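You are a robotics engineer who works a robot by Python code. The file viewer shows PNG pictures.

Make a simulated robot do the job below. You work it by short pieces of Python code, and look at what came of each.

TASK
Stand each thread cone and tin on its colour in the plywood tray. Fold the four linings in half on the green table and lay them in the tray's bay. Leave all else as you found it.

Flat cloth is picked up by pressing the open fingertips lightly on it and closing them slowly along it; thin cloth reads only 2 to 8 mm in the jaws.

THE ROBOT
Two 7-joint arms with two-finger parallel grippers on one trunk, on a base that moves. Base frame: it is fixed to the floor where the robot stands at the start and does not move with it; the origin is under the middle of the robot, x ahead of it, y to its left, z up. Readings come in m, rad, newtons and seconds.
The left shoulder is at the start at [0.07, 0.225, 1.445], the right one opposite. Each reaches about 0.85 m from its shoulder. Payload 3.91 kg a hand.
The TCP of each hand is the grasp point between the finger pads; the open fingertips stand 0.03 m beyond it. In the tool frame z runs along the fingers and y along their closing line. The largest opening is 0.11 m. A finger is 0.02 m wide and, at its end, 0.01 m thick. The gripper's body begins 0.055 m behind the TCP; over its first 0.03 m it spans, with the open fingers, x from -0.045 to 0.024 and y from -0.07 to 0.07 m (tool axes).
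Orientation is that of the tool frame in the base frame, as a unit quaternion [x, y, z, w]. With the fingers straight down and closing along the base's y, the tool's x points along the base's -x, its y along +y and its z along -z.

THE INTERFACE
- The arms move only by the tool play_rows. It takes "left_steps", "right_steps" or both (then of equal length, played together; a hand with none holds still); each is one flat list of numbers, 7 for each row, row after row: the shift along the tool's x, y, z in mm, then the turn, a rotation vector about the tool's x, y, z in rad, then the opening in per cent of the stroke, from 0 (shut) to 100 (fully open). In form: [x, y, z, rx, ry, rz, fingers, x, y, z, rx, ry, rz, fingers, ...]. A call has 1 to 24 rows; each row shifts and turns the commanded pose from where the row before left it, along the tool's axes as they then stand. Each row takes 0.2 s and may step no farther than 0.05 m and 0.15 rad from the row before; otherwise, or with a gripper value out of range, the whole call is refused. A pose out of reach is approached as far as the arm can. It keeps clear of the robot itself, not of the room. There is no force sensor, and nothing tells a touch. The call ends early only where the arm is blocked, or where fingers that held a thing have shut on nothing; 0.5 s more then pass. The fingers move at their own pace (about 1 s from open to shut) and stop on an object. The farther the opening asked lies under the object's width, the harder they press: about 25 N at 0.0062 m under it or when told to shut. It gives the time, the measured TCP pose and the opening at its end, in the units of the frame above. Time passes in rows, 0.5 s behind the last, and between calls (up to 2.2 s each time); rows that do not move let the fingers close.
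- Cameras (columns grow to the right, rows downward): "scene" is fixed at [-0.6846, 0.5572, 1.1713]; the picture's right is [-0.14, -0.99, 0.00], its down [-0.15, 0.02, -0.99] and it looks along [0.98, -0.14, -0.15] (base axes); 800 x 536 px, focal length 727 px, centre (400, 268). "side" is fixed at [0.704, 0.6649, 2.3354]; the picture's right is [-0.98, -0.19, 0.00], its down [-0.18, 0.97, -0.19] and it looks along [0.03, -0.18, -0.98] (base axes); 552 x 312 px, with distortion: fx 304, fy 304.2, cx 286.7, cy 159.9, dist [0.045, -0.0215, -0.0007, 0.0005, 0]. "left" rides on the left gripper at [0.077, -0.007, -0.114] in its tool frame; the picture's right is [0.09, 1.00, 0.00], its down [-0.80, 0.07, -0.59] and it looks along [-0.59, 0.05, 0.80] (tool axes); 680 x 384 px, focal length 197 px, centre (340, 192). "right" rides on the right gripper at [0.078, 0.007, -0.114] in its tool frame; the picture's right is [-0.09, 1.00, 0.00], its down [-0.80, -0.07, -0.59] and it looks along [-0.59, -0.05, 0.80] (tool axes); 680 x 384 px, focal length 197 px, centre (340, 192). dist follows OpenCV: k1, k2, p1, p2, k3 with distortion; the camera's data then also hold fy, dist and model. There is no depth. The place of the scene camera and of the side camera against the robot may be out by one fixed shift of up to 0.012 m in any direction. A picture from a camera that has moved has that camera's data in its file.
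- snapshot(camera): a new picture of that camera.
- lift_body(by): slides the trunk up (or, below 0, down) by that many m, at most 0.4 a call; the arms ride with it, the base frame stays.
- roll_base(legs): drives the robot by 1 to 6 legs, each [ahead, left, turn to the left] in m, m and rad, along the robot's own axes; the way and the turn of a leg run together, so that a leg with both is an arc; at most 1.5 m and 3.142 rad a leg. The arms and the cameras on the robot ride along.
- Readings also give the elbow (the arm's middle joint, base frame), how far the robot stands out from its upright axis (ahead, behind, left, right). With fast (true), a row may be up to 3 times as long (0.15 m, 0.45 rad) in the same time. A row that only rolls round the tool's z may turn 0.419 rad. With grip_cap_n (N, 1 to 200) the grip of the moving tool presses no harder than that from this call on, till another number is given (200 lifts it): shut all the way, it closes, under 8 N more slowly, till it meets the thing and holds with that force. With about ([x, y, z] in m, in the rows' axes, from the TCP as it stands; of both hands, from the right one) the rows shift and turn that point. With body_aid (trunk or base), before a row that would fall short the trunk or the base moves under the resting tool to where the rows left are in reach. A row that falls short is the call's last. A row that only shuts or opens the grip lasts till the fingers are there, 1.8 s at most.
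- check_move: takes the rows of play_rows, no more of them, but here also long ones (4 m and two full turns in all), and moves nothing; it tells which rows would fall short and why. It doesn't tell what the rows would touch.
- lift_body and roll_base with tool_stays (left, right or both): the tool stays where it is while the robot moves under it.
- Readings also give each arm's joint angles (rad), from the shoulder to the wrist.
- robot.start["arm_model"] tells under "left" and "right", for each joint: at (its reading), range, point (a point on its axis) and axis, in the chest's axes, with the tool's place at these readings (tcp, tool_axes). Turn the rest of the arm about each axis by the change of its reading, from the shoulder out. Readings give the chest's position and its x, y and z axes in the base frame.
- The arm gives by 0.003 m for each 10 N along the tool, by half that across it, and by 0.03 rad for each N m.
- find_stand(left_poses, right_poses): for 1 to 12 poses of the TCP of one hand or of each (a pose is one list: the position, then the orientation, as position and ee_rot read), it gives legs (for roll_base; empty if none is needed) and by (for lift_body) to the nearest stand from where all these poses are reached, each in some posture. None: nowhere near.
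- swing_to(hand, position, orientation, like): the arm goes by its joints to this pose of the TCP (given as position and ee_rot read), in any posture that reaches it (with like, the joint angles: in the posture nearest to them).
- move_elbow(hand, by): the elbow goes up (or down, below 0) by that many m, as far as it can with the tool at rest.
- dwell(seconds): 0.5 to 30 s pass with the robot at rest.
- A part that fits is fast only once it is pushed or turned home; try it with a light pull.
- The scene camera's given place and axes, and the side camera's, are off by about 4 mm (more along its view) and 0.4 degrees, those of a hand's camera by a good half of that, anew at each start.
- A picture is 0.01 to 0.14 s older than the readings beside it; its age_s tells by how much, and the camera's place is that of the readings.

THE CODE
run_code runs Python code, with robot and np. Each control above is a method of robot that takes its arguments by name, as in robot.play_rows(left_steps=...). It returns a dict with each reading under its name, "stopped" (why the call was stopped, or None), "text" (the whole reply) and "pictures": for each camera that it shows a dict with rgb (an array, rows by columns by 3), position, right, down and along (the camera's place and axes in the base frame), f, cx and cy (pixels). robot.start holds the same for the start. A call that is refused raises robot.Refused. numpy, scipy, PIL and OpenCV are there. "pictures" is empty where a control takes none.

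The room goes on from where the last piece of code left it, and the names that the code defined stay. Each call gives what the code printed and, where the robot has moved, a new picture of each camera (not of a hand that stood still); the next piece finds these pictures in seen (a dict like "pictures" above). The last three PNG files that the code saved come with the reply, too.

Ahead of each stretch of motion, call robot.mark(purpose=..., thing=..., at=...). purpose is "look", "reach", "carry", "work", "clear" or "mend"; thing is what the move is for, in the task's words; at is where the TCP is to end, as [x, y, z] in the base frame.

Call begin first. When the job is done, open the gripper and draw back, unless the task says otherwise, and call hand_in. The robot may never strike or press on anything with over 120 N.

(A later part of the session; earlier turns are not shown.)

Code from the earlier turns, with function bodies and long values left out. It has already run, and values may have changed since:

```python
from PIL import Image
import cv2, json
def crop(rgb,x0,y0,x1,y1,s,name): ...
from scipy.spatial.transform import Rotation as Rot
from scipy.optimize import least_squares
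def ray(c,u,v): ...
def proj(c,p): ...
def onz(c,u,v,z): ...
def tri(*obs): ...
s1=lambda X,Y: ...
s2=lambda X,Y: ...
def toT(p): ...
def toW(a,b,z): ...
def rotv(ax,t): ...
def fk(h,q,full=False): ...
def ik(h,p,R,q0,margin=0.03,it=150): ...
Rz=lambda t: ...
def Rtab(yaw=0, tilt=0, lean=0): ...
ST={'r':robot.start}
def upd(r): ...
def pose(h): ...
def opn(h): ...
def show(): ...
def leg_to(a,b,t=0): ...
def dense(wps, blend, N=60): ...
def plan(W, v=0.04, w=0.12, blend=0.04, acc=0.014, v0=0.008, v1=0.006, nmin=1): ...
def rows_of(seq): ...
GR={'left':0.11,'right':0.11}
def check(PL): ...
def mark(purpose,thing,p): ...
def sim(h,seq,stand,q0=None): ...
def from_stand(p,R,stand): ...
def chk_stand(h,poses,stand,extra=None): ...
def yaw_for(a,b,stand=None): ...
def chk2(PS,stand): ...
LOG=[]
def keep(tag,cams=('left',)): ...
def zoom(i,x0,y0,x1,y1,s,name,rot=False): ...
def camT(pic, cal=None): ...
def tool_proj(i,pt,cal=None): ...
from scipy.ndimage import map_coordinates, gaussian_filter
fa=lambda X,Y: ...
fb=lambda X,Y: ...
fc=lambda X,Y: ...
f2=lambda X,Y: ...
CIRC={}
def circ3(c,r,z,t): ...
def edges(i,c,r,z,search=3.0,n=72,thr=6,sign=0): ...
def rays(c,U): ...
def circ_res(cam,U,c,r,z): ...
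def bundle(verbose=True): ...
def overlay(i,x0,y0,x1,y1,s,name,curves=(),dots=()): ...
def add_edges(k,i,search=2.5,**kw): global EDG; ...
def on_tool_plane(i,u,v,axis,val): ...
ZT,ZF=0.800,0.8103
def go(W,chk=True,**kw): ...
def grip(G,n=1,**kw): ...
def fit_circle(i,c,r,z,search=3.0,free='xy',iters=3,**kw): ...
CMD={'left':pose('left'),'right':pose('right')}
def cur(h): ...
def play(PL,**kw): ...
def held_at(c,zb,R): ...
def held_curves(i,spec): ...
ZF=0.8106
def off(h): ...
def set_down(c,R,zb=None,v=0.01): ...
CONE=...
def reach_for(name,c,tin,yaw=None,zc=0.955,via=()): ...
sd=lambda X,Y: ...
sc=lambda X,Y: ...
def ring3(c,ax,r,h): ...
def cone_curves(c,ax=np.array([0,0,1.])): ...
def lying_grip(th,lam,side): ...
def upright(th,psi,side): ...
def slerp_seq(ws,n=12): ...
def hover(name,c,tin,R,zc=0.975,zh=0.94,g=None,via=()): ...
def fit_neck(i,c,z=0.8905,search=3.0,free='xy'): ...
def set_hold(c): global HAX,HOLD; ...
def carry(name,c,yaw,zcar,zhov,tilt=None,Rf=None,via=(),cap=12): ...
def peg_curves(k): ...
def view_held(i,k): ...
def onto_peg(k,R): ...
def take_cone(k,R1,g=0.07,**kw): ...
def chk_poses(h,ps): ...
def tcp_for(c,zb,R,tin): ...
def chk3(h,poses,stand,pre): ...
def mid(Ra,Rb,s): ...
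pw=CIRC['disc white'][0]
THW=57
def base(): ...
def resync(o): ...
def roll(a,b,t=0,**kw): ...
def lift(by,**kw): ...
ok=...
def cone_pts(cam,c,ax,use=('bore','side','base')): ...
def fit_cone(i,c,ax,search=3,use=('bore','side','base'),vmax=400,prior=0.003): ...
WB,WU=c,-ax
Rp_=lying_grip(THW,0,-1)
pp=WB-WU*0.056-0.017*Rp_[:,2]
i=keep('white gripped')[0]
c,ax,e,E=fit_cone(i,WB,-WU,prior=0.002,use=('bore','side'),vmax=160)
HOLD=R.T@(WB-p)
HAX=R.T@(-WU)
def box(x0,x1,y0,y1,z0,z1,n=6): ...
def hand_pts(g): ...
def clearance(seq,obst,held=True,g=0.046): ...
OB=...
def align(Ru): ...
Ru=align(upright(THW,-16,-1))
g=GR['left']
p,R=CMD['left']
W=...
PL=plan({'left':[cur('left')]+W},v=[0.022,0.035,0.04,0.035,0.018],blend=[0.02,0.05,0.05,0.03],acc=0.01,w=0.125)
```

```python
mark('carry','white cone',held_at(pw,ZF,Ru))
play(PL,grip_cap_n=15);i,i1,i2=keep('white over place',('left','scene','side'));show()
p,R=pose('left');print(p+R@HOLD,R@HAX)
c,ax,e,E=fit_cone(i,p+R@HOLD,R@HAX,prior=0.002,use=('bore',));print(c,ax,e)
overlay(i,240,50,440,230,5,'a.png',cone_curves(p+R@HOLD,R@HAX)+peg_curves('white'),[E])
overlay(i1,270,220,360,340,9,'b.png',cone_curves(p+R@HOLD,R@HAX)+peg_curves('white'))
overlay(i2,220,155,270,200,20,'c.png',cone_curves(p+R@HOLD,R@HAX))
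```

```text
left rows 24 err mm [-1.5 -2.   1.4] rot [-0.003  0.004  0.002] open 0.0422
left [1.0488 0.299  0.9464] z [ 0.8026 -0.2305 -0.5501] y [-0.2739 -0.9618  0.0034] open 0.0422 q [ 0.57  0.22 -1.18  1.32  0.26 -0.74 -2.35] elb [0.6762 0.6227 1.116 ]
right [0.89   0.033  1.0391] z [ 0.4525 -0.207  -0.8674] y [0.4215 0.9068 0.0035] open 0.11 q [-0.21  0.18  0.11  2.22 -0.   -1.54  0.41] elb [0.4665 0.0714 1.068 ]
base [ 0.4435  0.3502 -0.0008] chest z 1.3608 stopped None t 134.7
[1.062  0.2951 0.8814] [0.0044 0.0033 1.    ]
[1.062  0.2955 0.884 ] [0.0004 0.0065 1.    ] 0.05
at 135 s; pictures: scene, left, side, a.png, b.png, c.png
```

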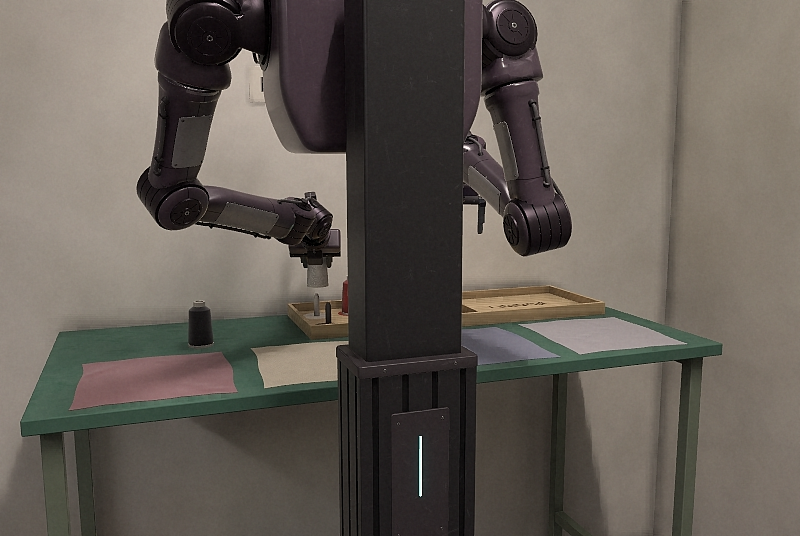

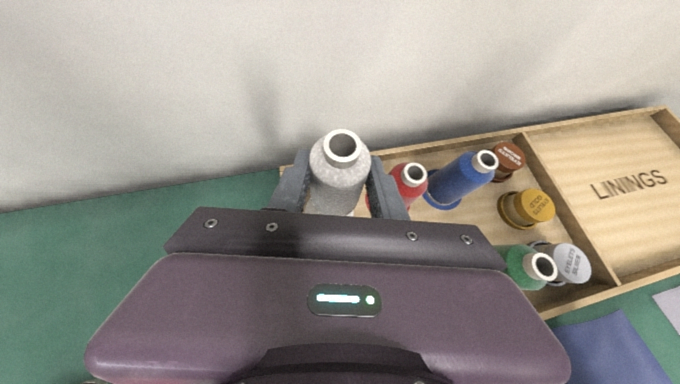

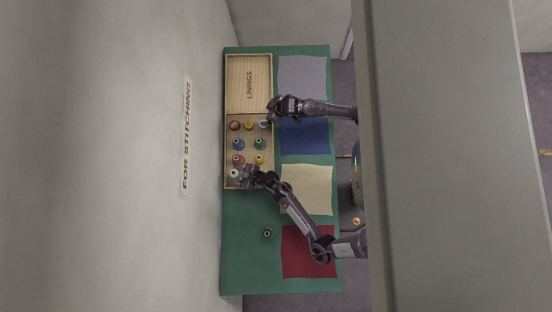

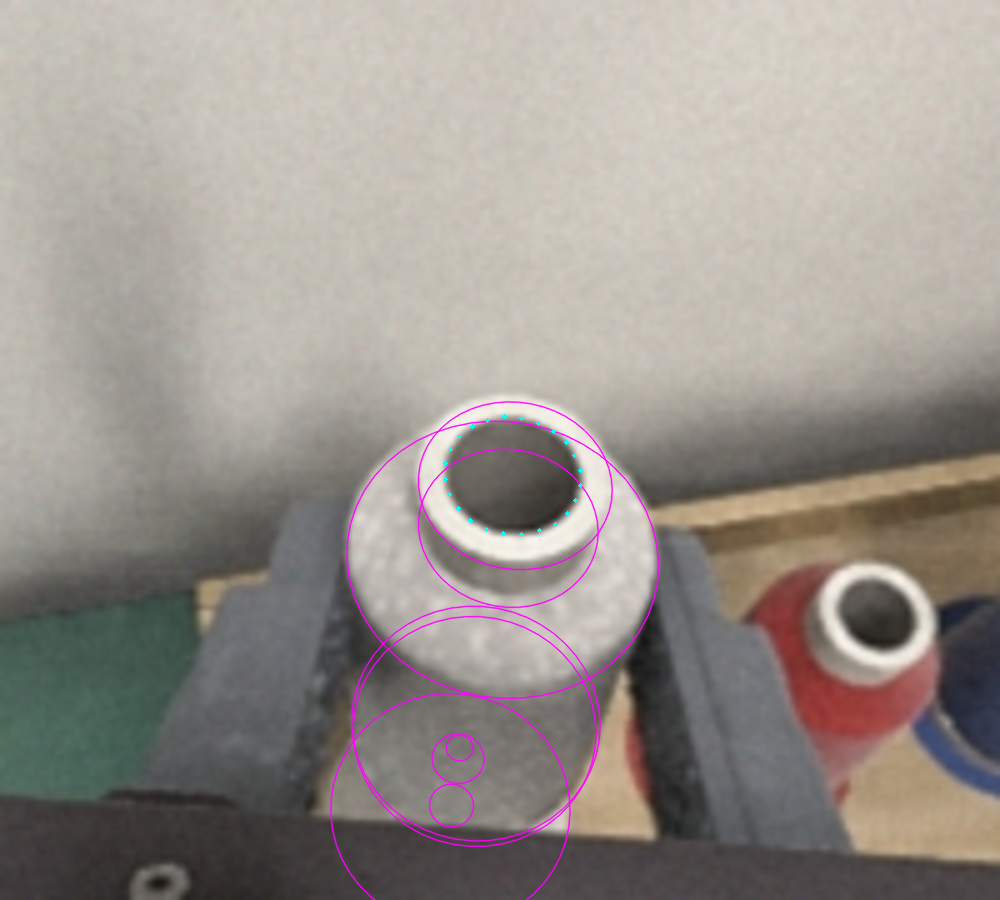

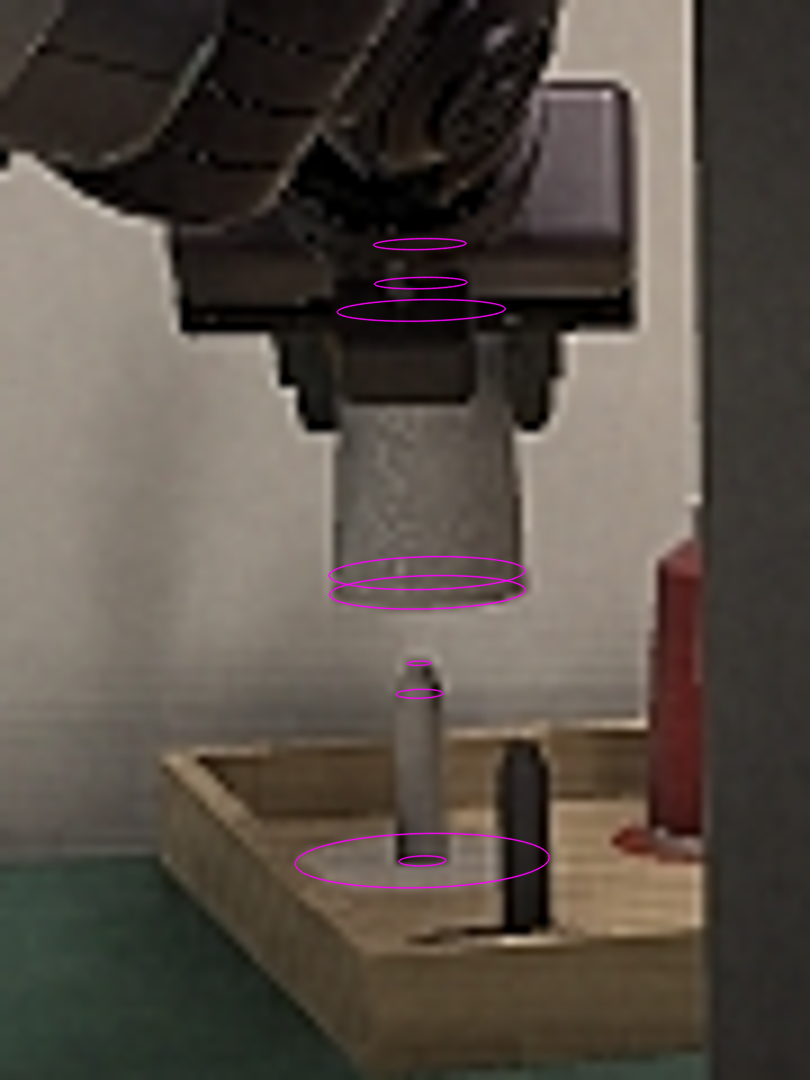

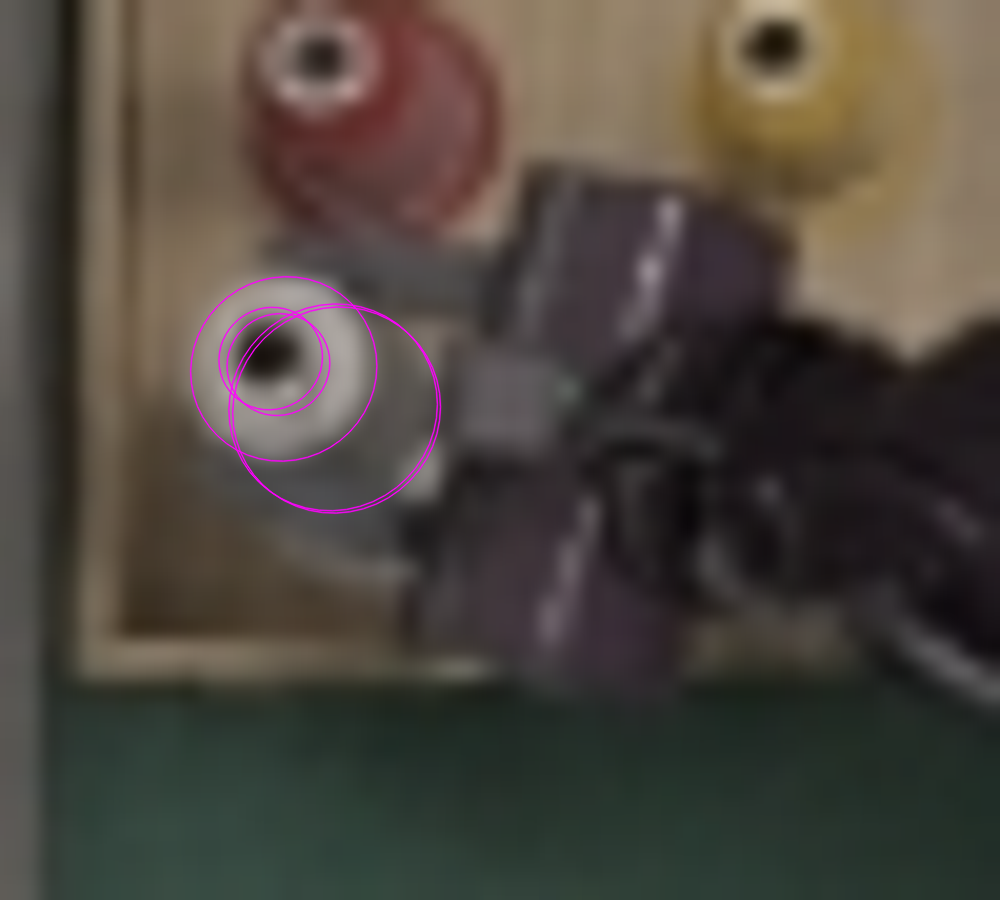

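```python
o=off('left')*[1,1,0.8];g=GR['left']
go({'left':[(held_at(pw,0.871,Ru)-o,Ru,g),(held_at(pw,ZF-0.0002,Ru)-o,Ru,g)]},v=[0.006,0.012],blend=0.003,v1=0.003)
i,i1=keep('white on peg',('left','scene'));p,R=pose('left');print(p+R@HOLD,R@HAX,pw)
overlay(i,240,50,440,230,5,'a.png',cone_curves(p+R@HOLD,R@HAX)+peg_curves('white'))
overlay(i1,270,220,360,340,9,'b.png',cone_curves(p+R@HOLD,R@HAX)+peg_curves('white'))
```

```text
left rows 8 err mm [-1.6 -1.8  1.3] rot [-0.003  0.004  0.002] open 0.0422
[1.0634 0.2973 0.8105] [0.0044 0.0033 1.    ] [1.0638 0.2973]
at 137 s; pictures: scene, left, side, a.png, b.png
```

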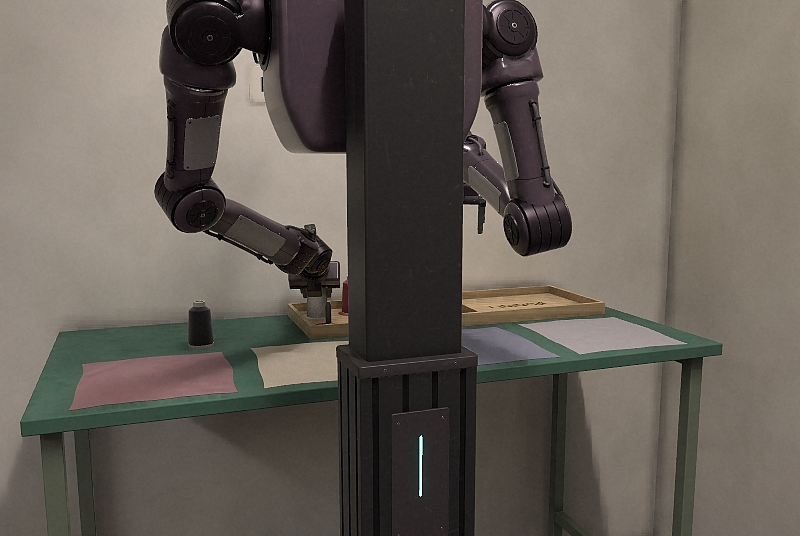

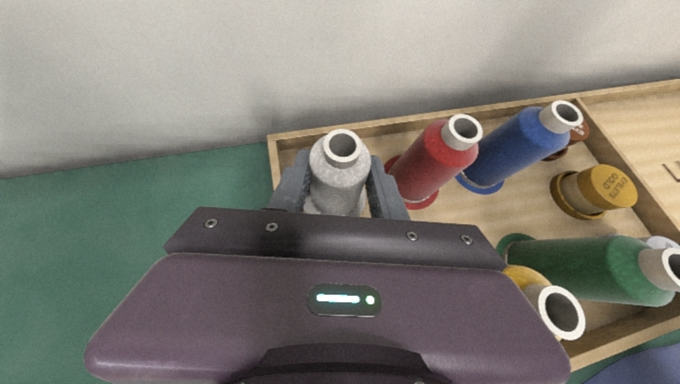

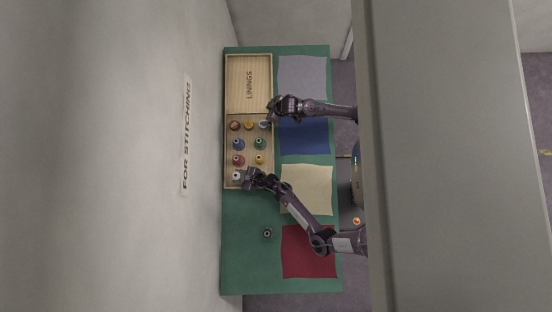

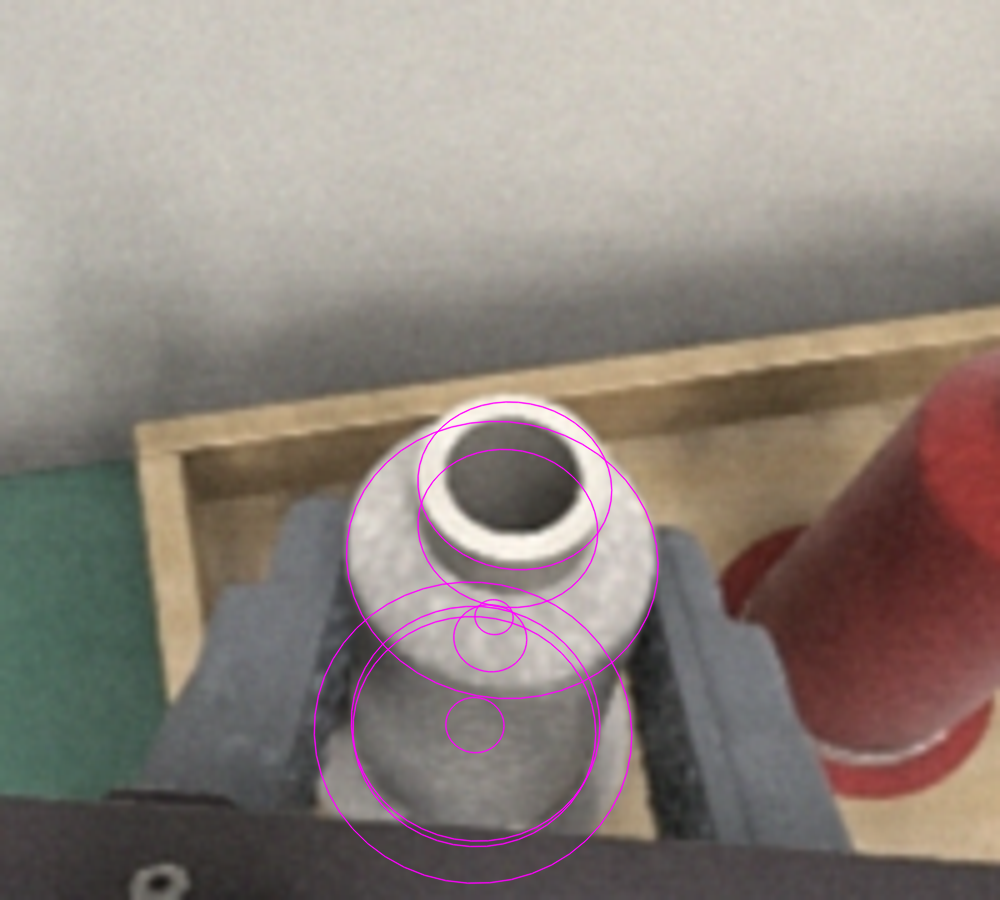

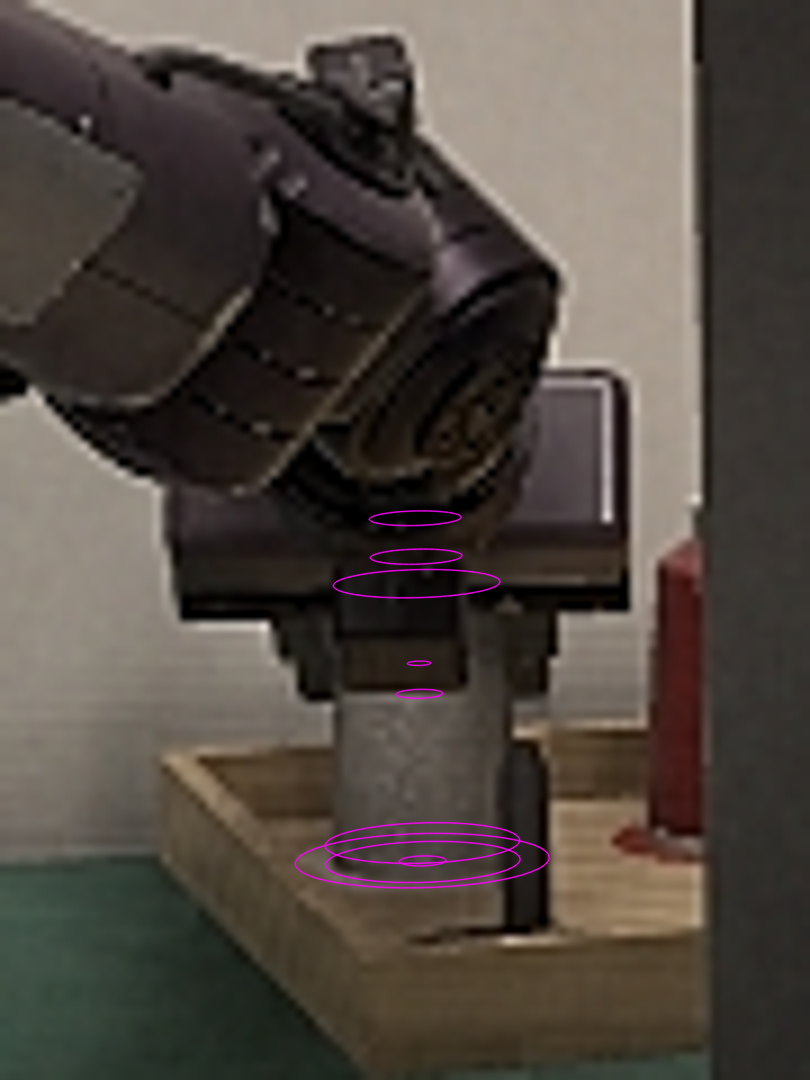

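```python
OB['white']=(pw,.022,.901);del OB['black peg'];ob2={k:v for k,v in OB.items() if k!='black cone'}
p,R=CMD['left'];Ra=upright(28,28,-1);Rb=upright(28,-3,-1);CONE['black']=np.array([.9203,.5705])
a=tcp_for(CONE['black'],ZT,Ra,False);b=tcp_for(CIRC['disc black'][0],ZF,Rb,False)
W=[(p+[-0.012,0.003,0.085],R,0.062),(np.r_[a[:2],.975],Ra,.07),(np.r_[a[:2],.94],Ra,.07)]
t=chk_poses('left',[(w[0],w[1]) for w in W]+[(a,Ra),(a+[0,0,.097],Ra),(b+[0,0,.087],Rb),(b,Rb),(b+[0,0,.09],Rb)]);print(t)
PL=plan({'left':[(p,R,.062)]+W},v=[0.026,0.04,0.02],blend=[0.025,0.04],acc=0.01);print(len(PL['left']),clearance(PL['left'],OB,False,0.062),clearance([(b,Rb,0)],ob2,False,0.062))
sim('left',PL['left']+slerp_seq([(a,Ra),(b,Rb)]),(*base(),1.36))
assert t.startswith('every') and check(PL).startswith('every')
mark('clear','white cone',W[0][0]);grip({'left':0.062})
mark('reach','black cone',a);play(PL);i=keep('black hover')[0];show()
x,e,U=fit_neck(i,CONE['black']);print(x,e)
overlay(i,260,70,420,220,6,'a.png',cone_curves([*CONE['black'],ZT]),[U])
```

```text
every row is in reach
15 {'black cone': (0.02, 14), 'yellow': (0.02, 1), 'red': (0.016, 0), 'white': (0.007, 1)} {'yellow': (0.017, 0), 'red': (0.078, 0), 'white': (0.071, 0)}
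left maxerr 0.0002 qmin [-0.02  0.07 -1.24  1.04  0.07 -1.48 -2.33] qmax [ 0.56  0.5  -0.42  1.96  0.3  -0.53 -2.15] elb [0.52 0.58 1.08] [0.68 0.71 1.12]
grip {'left': 0.0621} None
left rows 14 err mm [-1.  -2.4  0.6] rot [-0.005  0.    -0.004] open 0.0682
left [0.9168 0.5668 0.9406] z [ 0.4153  0.2141 -0.8841] y [ 0.4663 -0.8846  0.0048] open 0.0682 q [-0.02  0.46 -0.46  1.92  0.13 -1.42 -2.21] elb [0.5214 0.702  1.088 ]
right [0.89   0.0337 1.0393] z [ 0.4525 -0.207  -0.8674] y [0.4215 0.9068 0.0035] open 0.11 q [-0.21  0.18  0.11  2.22 -0.   -1.54  0.41] elb [0.4675 0.0712 1.068 ]
base [ 0.4426  0.3512 -0.0007] chest z 1.3603 stopped None t 141.4
[0.9192 0.5712 0.8905 0.0078] 0.23
at 141 s; pictures: scene, left, side, a.png
```

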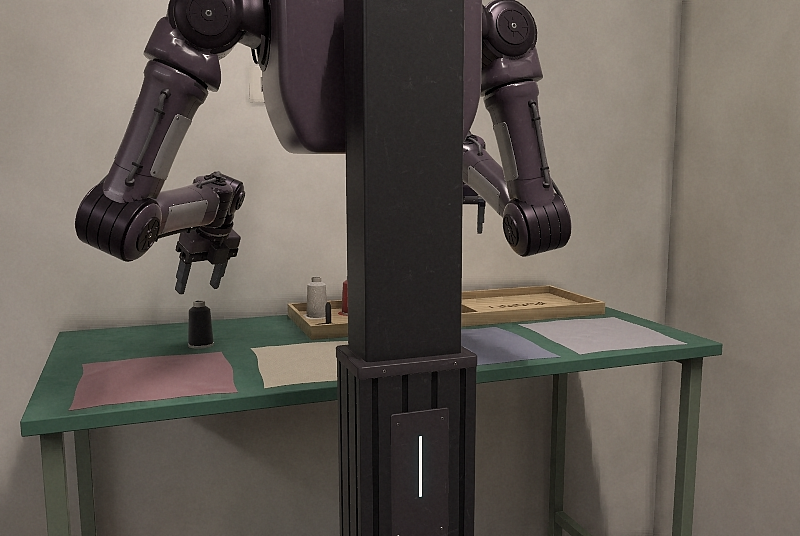

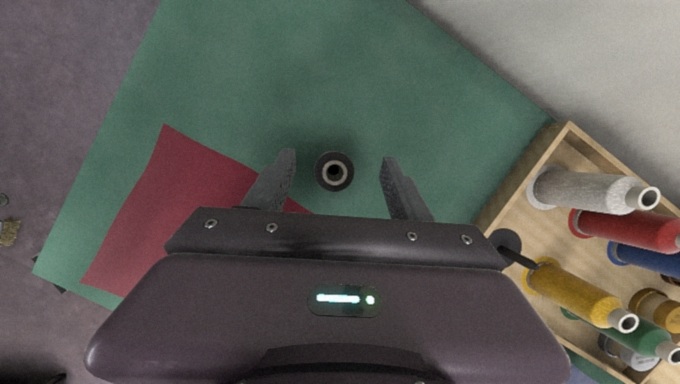

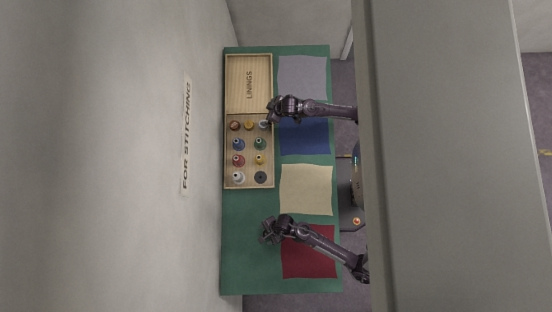

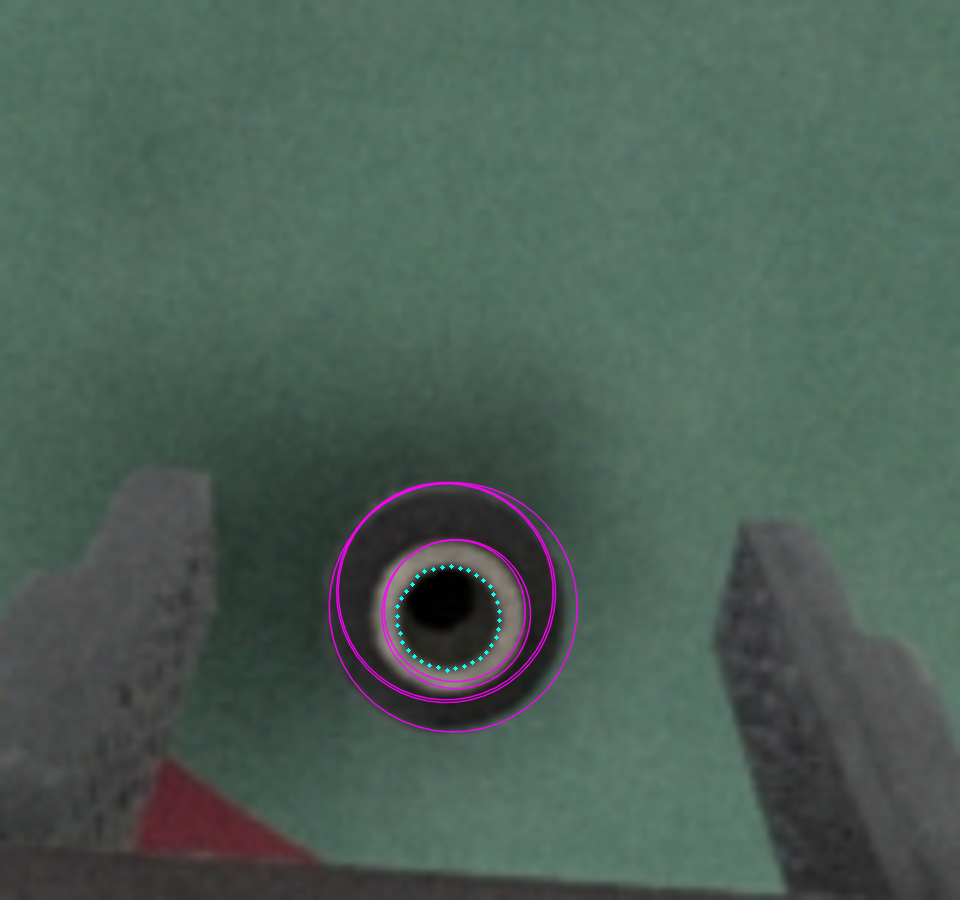

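```python
CONE['black']=np.array([.9197,.5708])
go({'left':[(tcp_for(CONE['black'],ZT,Ra,False)-off('left')*0.9,Ra,GR['left'])]},v=0.016)
grip({'left':0.036},grip_cap_n=7.5);i=keep('black gripped')[0];set_hold(CONE['black']);HOLD[1]=0
print(fit_neck(i,CONE['black'])[:2]);assert 0.041<opn('left')<0.048
R2,i=carry('black cone',CIRC['disc black'][0],0,0.897,0.88,Rf=Rb);view_held(i,'black')
i1=keep('black over',('scene',))[0];p,R=pose('left');print(fit_neck(i,(p+R@(HOLD+HAX*.09))[:2],z=(p+R@(HOLD+HAX*.09))[2])[:2])
overlay(i1,280,230,370,340,9,'b.png',cone_curves(p+R@HOLD,R@HAX)+peg_curves('black'))
```

```text
left rows 6 err mm [-0.7 -1.9  0. ] rot [-0.003 -0.002 -0.003] open 0.0682
grip {'left': 0.0467} None
hold [-0.0268  0.0004  0.0574]
(array([0.9197, 0.5713, 0.8905, 0.0078]), 0.19)
left rows 13 err mm [-1.  -2.1  1.5] rot [-0.002 -0.003  0.003] open 0.0465
left [0.9496 0.2955 0.9448] z [ 0.472  -0.0248 -0.8813] y [-0.0494 -0.9988  0.0016] open 0.0465 q [ 0.4   0.09 -0.95  1.52  0.07 -1.38 -2.3 ] elb [0.6364 0.5852 1.088 ]
right [0.89   0.0329 1.0391] z [ 0.4531 -0.2052 -0.8675] y [0.4211 0.907  0.0054] open 0.11 q [-0.21  0.18  0.11  2.22 -0.   -1.54  0.41] elb [0.4675 0.0712 1.068 ]
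base [ 0.4432  0.35   -0.0008] chest z 1.3601 stopped None t 148.9
cone base [0.9531 0.2952 0.8815] axis [-0.0103  0.0025  0.9999] peg [0.9539 0.2975] disc seen (array([0.9532, 0.2983, 0.8108, 0.0326]), 0.16)
(array([0.9523, 0.2953, 0.9715, 0.0078]), 0.32)
at 149 s; pictures: scene, left, side, a.png, b.png
```

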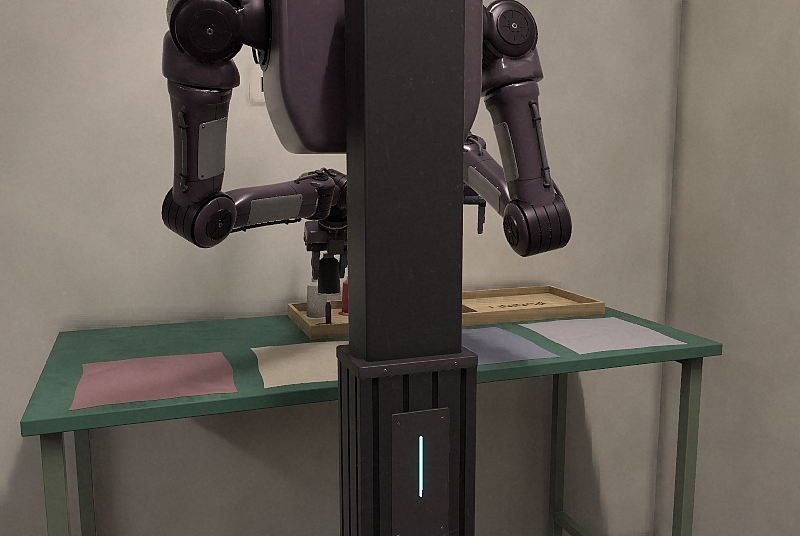

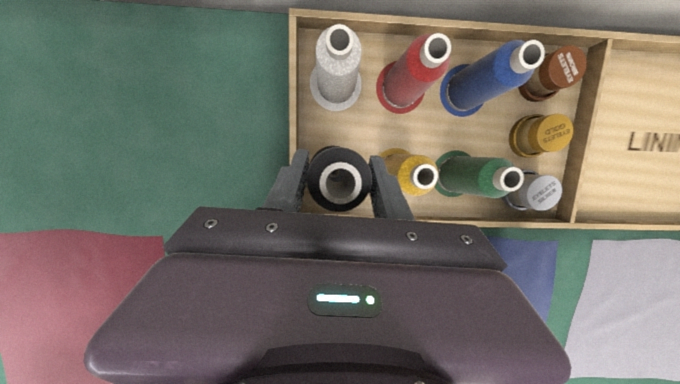

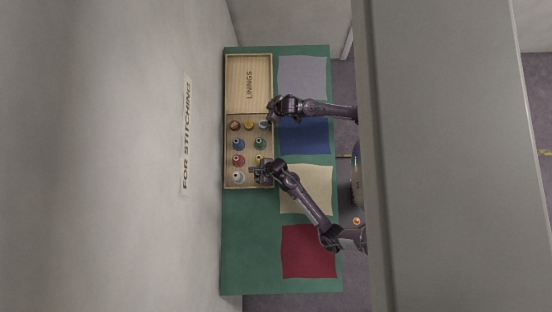

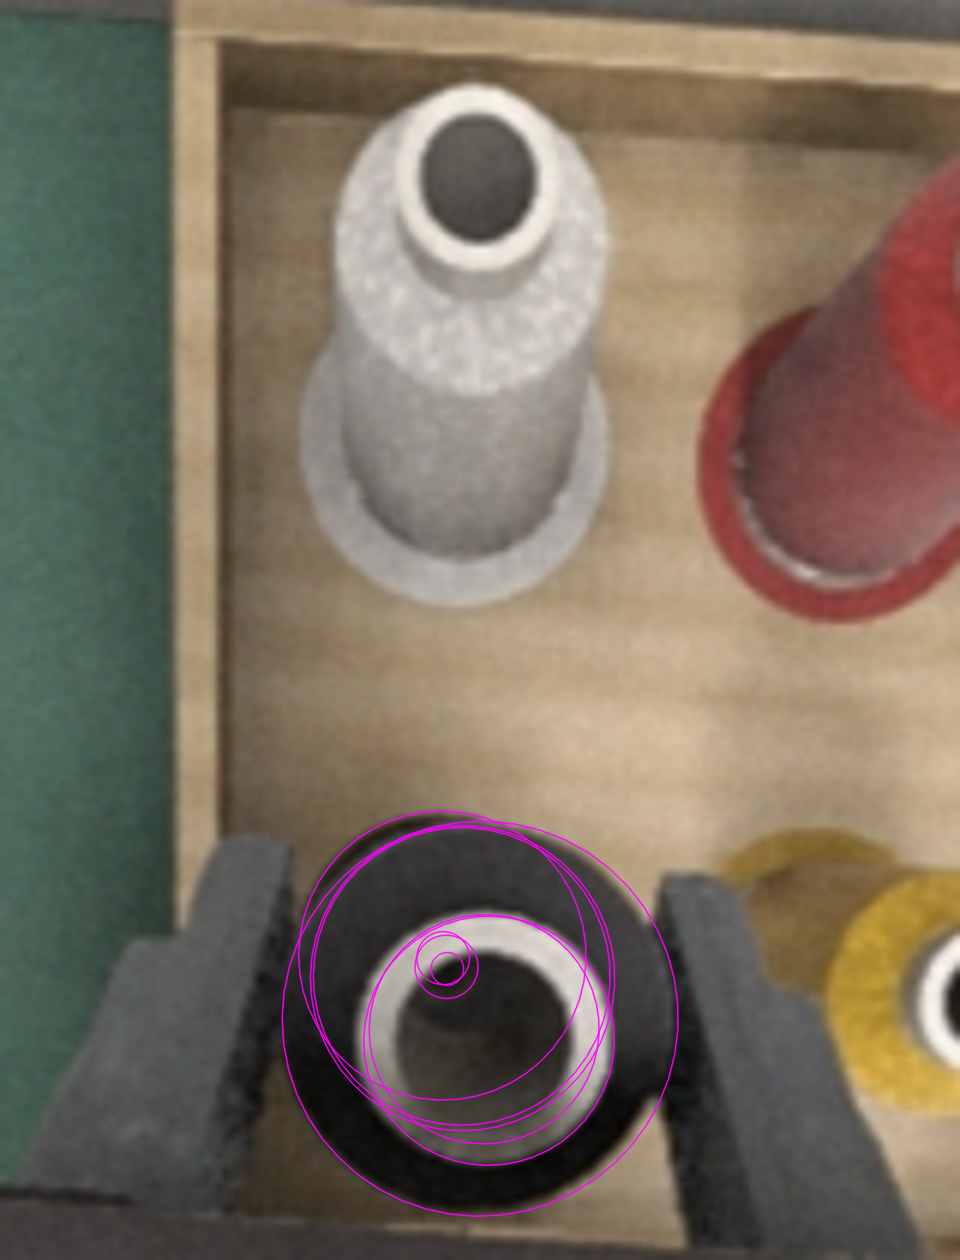

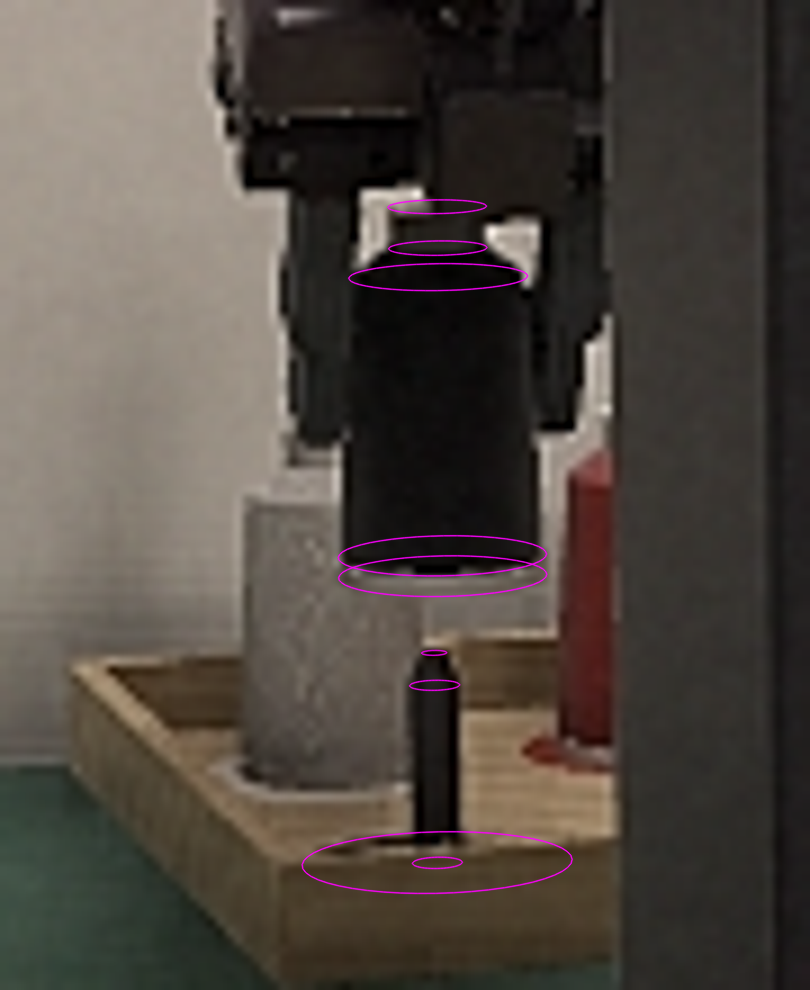

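```python
c=np.array([0.9536,0.2978]);o=off('left')*[1,1,0.8];g=GR['left']
go({'left':[(held_at(c,0.871,R2)-o,R2,g),(held_at(c,ZF+0.0002,R2)-o,R2,g)]},v=[0.006,0.012],blend=0.003,v1=0.003)
i,i1=keep('black on peg',('left','scene'));p,R=pose('left');print(p+R@HOLD,R@HAX)
overlay(i1,280,230,370,340,8,'b.png',cone_curves(p+R@HOLD,R@HAX)+peg_curves('black'))
def topview(i,a0,a1,b0,b1,z=0.801,res=0.0005,grid=0.05,name=None):
    A=np.arange(a1,a0,-res);B=np.arange(b1,b0,-res);AA,BB=np.meshgrid(A,B,indexing='ij');X=np.stack([AA.ravel(),BB.ravel(),np.full(AA.size,z)],1)
    cam=camT(LOG[i]);U=proj(cam,X);U[(X-cam['position'])@cam['along']<0.01]=-100
    U=(U-0.5).reshape(*AA.shape,2).astype(np.float32);im=cv2.remap(LOG[i]['rgb'],U[...,0],U[...,1],cv2.INTER_CUBIC)
    if grid:
        im=im.copy()
        for a in np.arange(np.ceil(a0/grid)*grid,a1,grid):
            y=int((a1-a)/res);cv2.line(im,(0,y),(14,y),(255,255,0),1);cv2.putText(im,f'{a:.2f}',(16,y+4),0,0.4,(255,255,0),1)
            for b in np.arange(np.ceil(b0/grid)*grid,b1,grid): cv2.drawMarker(im,(int((b1-b)/res),y),(255,255,0),cv2.MARKER_CROSS,5,1)
        for b in np.arange(np.ceil(b0/grid)*grid,b1,grid): cv2.putText(im,f'{b:.2f}',(int((b1-b)/res)-14,12),0,0.4,(255,255,0),1)
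    if name: Image.fromarray(im).save(name)
    return im
print([(k,l['tag'],l['cam']) for k,l in enumerate(LOG)])
topview(5,0.76,0.92,-0.42,-0.2,res=0.00018,name='a.png');topview(9,0.76,0.92,0.35,0.62,res=0.0002,name='c.png')
```

```text
left rows 8 err mm [-0.6 -2.   0.9] rot [-0.002 -0.003  0.003] open 0.0465
[0.9542 0.2979 0.8105] [-0.0103  0.0025  0.9999]
[(0, 'start', 'left'), (1, 'start', 'right'), (2, 'rolled', 'left'), (3, 'rolled', 'right'), (4, 'hover gold', 'left'), (5, 'hover gold', 'right'), (6, 'hover gold', 'scene'), (7, 'start', 'scene'), (8, 'start', 'side'), (9, 'gold gripped', 'left'), (10, 'gold over ring', 'left'), (11, 'white cone gripped', 'left'), (12, 'mishap', 'scene'), (13, 'mishap', 'side'), (14, 'silver gripped', 'left'), (15, 'silver tin over place', 'left'), (16, 'yellow cone hover', 'left'), (17, 'yellow around', 'left'), (18, 'yellow gripped', 'left'), (19, 'yellow cone over place', 'left'), (20, 'yellow on peg', 'left'), (21, 'bronze tin hover', 'left'), (22, 'bronze gripped', 'left'), (23, 'brown tin over place', 'left'), (24, 'red cone hover', 'left'), (25, 'red gripped', 'left'), (26, 'red cone over place', 'left'), (27, 'red on peg', 'left'), (28, 'blue cone hover', 'left'), (29, 'blue gripped', 'left'), (30, 'blue over place', 'left'), (31, 'blue on peg', 'left'), (32, 'green cone hover', 'left'), (33, 'green gripped', 'left'), (34, 'green over place', 'left'), (35, 'green on peg', 'left'), (36, 'white lying', 'scene'), (37, 'white lying', 'side'), (38, 'stand2', 'left'), (39, 'stand2', 'right'), (40, 'white hover', 'left'), (41, 'white gripped', 'left'), (42, 'white over place', 'left'), (43, 'white over place', 'scene'), (44, 'white over place', 'side'), (45, 'white on peg', 'left'), (46, 'white on peg', 'scene'), (47, 'black hover',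 'left'), (48, 'black gripped', 'left'), (49, 'black cone over place', 'left'), (50, 'black over', 'scene'), (51, 'black on peg', 'left'), (52, 'black on peg', 'scene')]
at 151 s; pictures: scene, left, side, b.png, a.png, c.png
```

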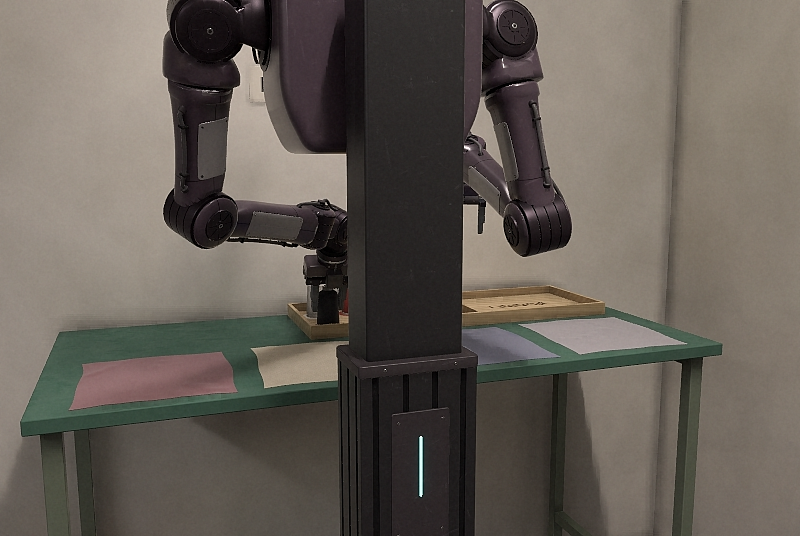

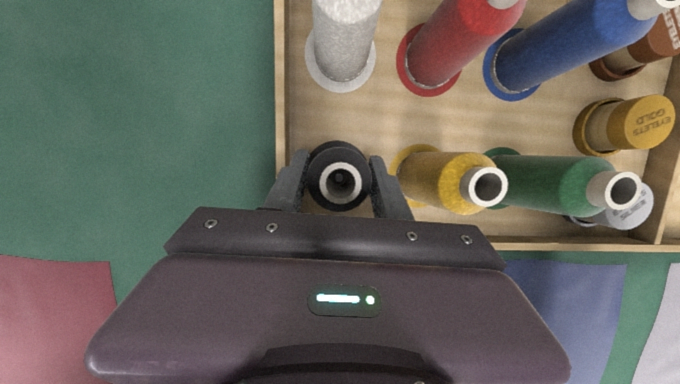

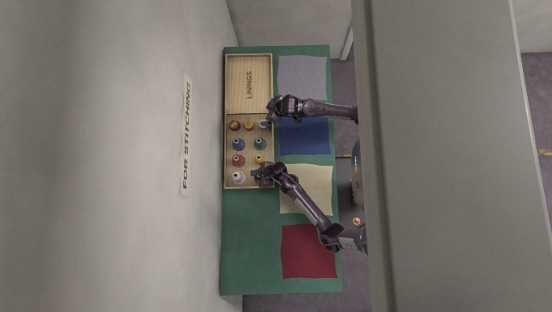

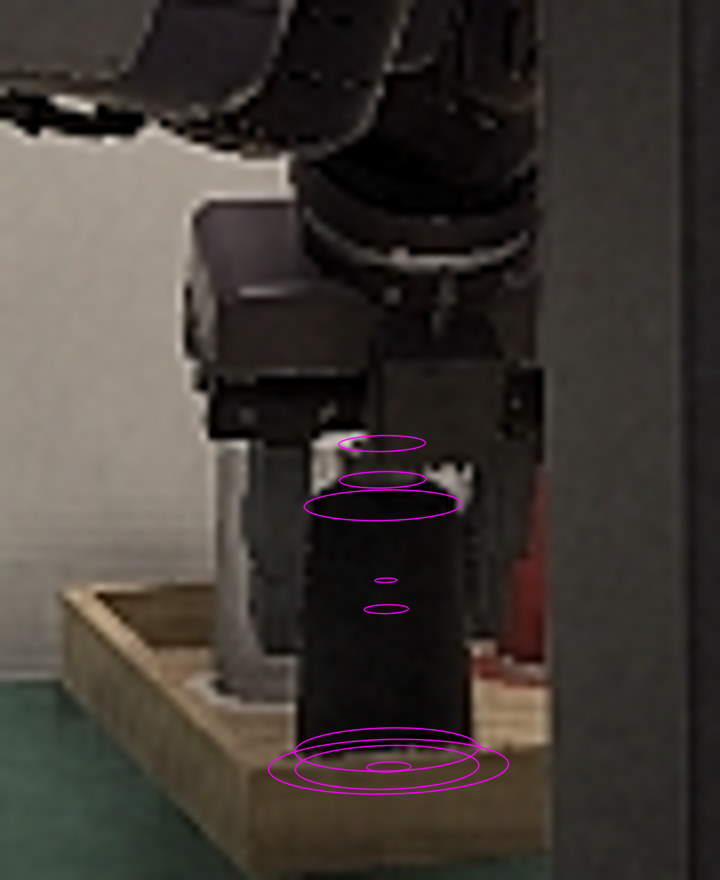

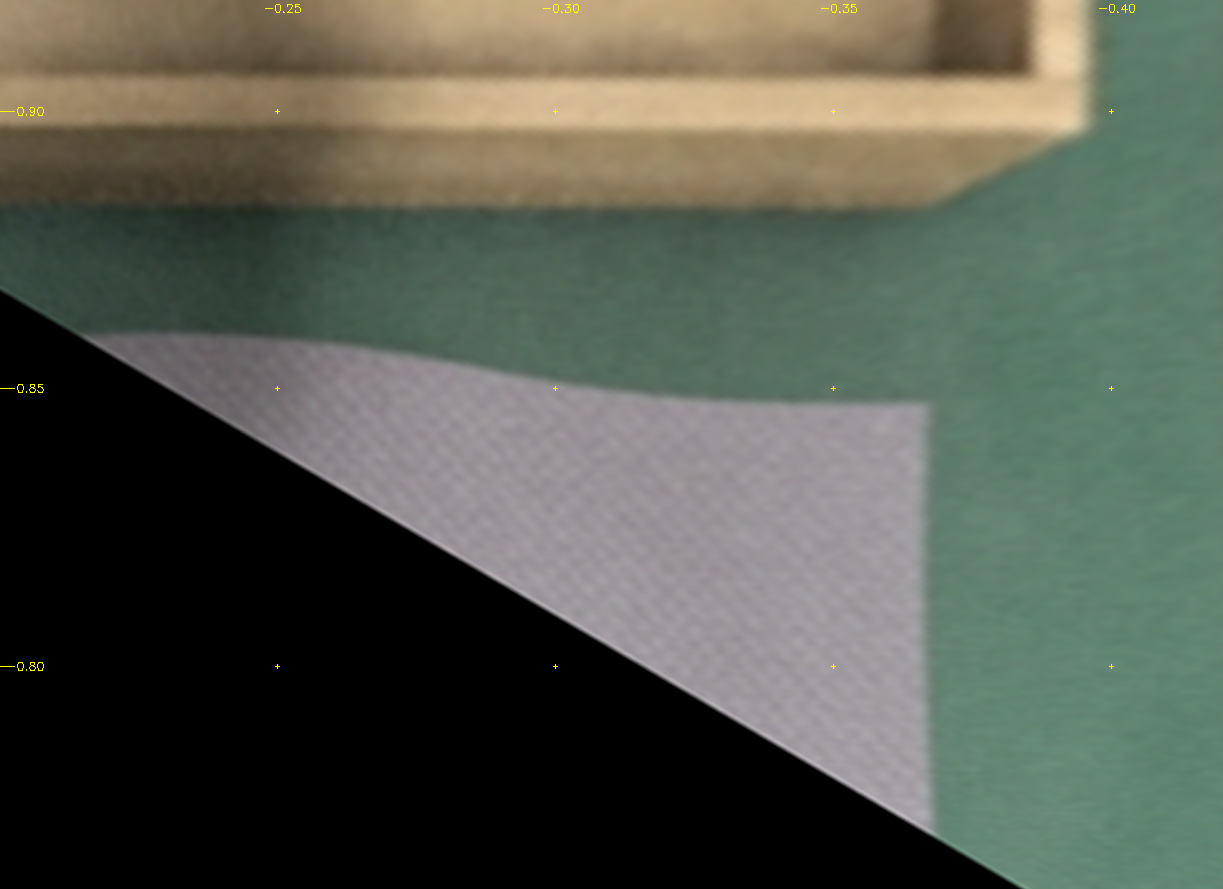

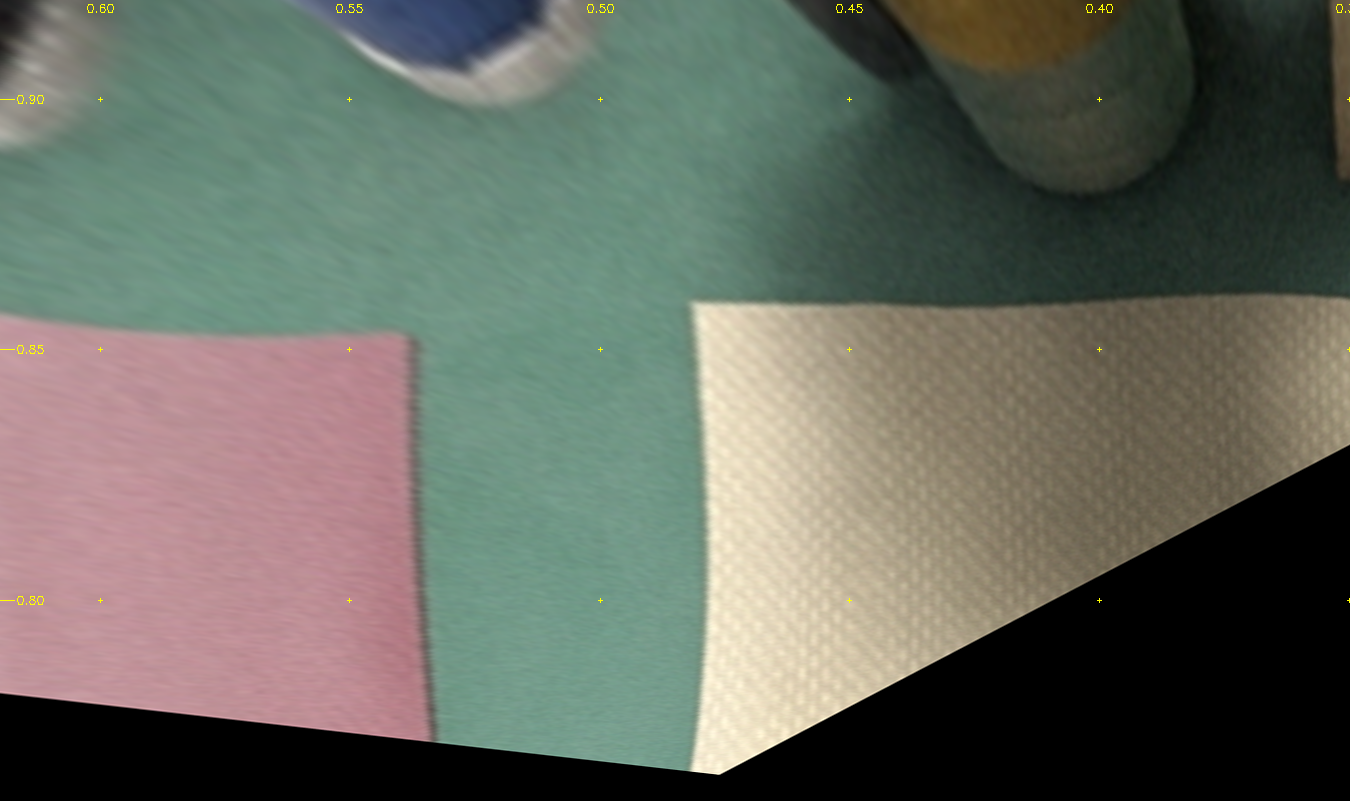

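```python
def Rc(h,phi=0,yaw=0): return Rz(np.radians(yaw))@rotv([0,1,0],-np.radians(phi))@Rtab(-90 if h=='left' else 90,0)
def tip(h,a,b,z,phi=0,yaw=0):
    R=Rc(h,phi,yaw);return np.array([a,b,z])-0.03*R[:,2],R
SG={'left':1,'right':-1}
def seqs(bc,L,half=0.088): return {h:[tip(h,a,bc+SG[h]*half,z,phi) for a,z,phi in L] for h in SG}
FOLD=[(.83,.86,0),(.83,.801,0),(.80,.865,8),(.73,.91,20),(.66,.85,32),(.64,.82,38),(.60,.87,35),(.715,.85,0),(.715,.801,0),(.715,.90,10),(.72,.965,25)]
BAY=[(.72,.965,25),(.92,.975,30),(.93,.94,30),(1.0,.88,30),(1.04,.83,25)]
q0={'left':[0.3,0.1,-0.3,1.5,0.1,-1.6,-1.3],'right':[0.3,0.1,0.3,1.5,-0.1,-1.6,-1.3]}
q0['right'][6]=ST['r']['right_joint angles'][6]-1.9
for a0,cz in((.29,1.36),(.32,1.36),(.32,1.40),(.26,1.36)):
    S=(a0,.665,0,cz);PS=seqs(.665,FOLD);print(S)
    PS['right']=[(np.array([.78,.45,.93]),Rtab(10,28)@Rz(np.radians(-60)))]+PS['right'];PS['left']=[(np.array([.78,.7,.93]),Rc('left',15))]+PS['left']
    print(chk2(PS,S)[:400])
    for h in PS: Q=sim(h,slerp_seq(PS[h],4),S,q0[h])
for S in((.37,-.14,0,1.36),(.37,-.14,-0.15,1.36),(.37,-.14,0,1.40)):
    PS=seqs(-.195,BAY);print(S)
    for h in PS: Q=sim(h,slerp_seq(PS[h],4),S,q0[h])
```

```text
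(0.29, 0.665, 0, 1.36)
every row is in reach
left maxerr 0.0001 qmin [-0.19 -0.12 -1.48  1.    0.05 -1.65 -1.34] qmax [ 0.4   0.64 -0.25  2.12  1.21 -0.93 -0.92] elb [0.32 0.85 1.06] [0.49 1.05 1.11]
right maxerr 0.0002 qmin [-0.17 -0.11 -1.64  1.   -0.01 -1.65 -1.29] qmax [ 0.41  0.66 -0.03  2.12  1.26 -0.99 -0.82] elb [0.32 0.27 1.06] [0.49 0.48 1.11]
(0.32, 0.665, 0, 1.36)
every row is in reach
left maxerr 0.0002 qmin [-0.2  -0.1  -1.73  1.16  0.06 -1.65 -1.33] qmax [ 0.29  0.7  -0.28  2.2   1.42 -0.98 -0.84] elb [0.34 0.85 1.06] [0.49 1.07 1.12]
right maxerr 0.0002 qmin [-0.19 -0.09 -1.9   1.15 -0.01 -1.66 -1.3 ] qmax [ 0.36  0.71 -0.04  2.19  1.44 -1.05 -0.72] elb [0.35 0.26 1.06] [0.49 0.47 1.13]
(0.32, 0.665, 0, 1.4)
every row is in reach
left maxerr 0.0001 qmin [-0.22 -0.11 -1.33  0.99 -0.03 -1.54 -1.32] qmax [ 0.32  0.6  -0.27  2.11  1.1  -0.77 -0.86] elb [0.34 0.85 1.1 ] [0.5  1.04 1.14]
right maxerr 0.0001 qmin [-0.2  -0.11 -1.39  0.99 -0.03 -1.54 -1.31] qmax [ 0.33  0.6  -0.03  2.11  1.13 -0.8  -0.84] elb [0.34 0.28 1.1 ] [0.5  0.48 1.14]
(0.26, 0.665, 0, 1.36)
every row is in reach
left maxerr 0.0001 qmin [-0.15 -0.14 -1.28  0.81  0.03 -1.64 -1.34] qmax [ 0.53  0.61 -0.22  2.03  1.03 -0.91 -0.99] elb [0.3  0.84 1.06] [0.49 1.04 1.12]
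right maxerr 0.0002 qmin [-0.13 -0.14 -1.4   0.8  -0.01 -1.64 -1.29] qmax [ 0.54  0.63 -0.02  2.03  1.05 -0.95 -0.9 ] elb [0.3  0.28 1.06] [0.49 0.48 1.12]
(0.37, -0.14, 0, 1.36)
left maxerr 0.0001 qmin [ 0.19 -0.14 -1.01  0.65 -0.   -1.6  -1.04] qmax [ 0.67  0.45 -0.51  2.12  0.24 -0.92 -0.74] elb [0.5  0.03 1.08] [0.63 0.2  1.14]
right maxerr 0.0001 qmin [-0.27  0.03 -0.42  0.88 -0.11 -1.46 -1.15] qmax [ 0.54  0.41 -0.31  2.27 -0.04 -0.97 -0.95] elb [ 0.38 -0.48  1.07] [ 0.61 -0.37  1.11]
(0.37, -0.14, -0.15, 1.36)
left maxerr 0.0002 qmin [ 0.1   0.02 -0.93  0.93  0.02 -1.6  -1.06] qmax [ 0.51  0.59 -0.4   2.21  0.27 -1.02 -0.66] elb [0.53 0.04 1.08] [0.63 0.22 1.11]
right maxerr 0.0002 qmin [-0.11 -0.13 -0.56  0.56 -0.12 -1.49 -1.15] qmax [ 0.73  0.34 -0.45  2.17 -0.07 -0.86 -0.99] elb [ 0.37 -0.46  1.07] [ 0.62 -0.36  1.15]
(0.37, -0.14, 0, 1.4)
left maxerr 0.0001 qmin [ 0.18 -0.23 -1.07  0.24 -0.01 -1.49 -1.  ] qmax [ 0.82  0.46 -0.52  2.03  0.32 -0.69 -0.77] elb [0.5  0.01 1.12] [0.66 0.2  1.22]
right maxerr 0.0002 qmin [-0.27 -0.01 -0.5   0.66 -0.07 -1.35 -1.18] qmax [ 0.6   0.46 -0.34  2.18  0.1  -0.82 -1.01] elb [ 0.38 -0.49  1.11] [ 0.62 -0.36  1.16]
at 151 s; pictures: scene, side
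```

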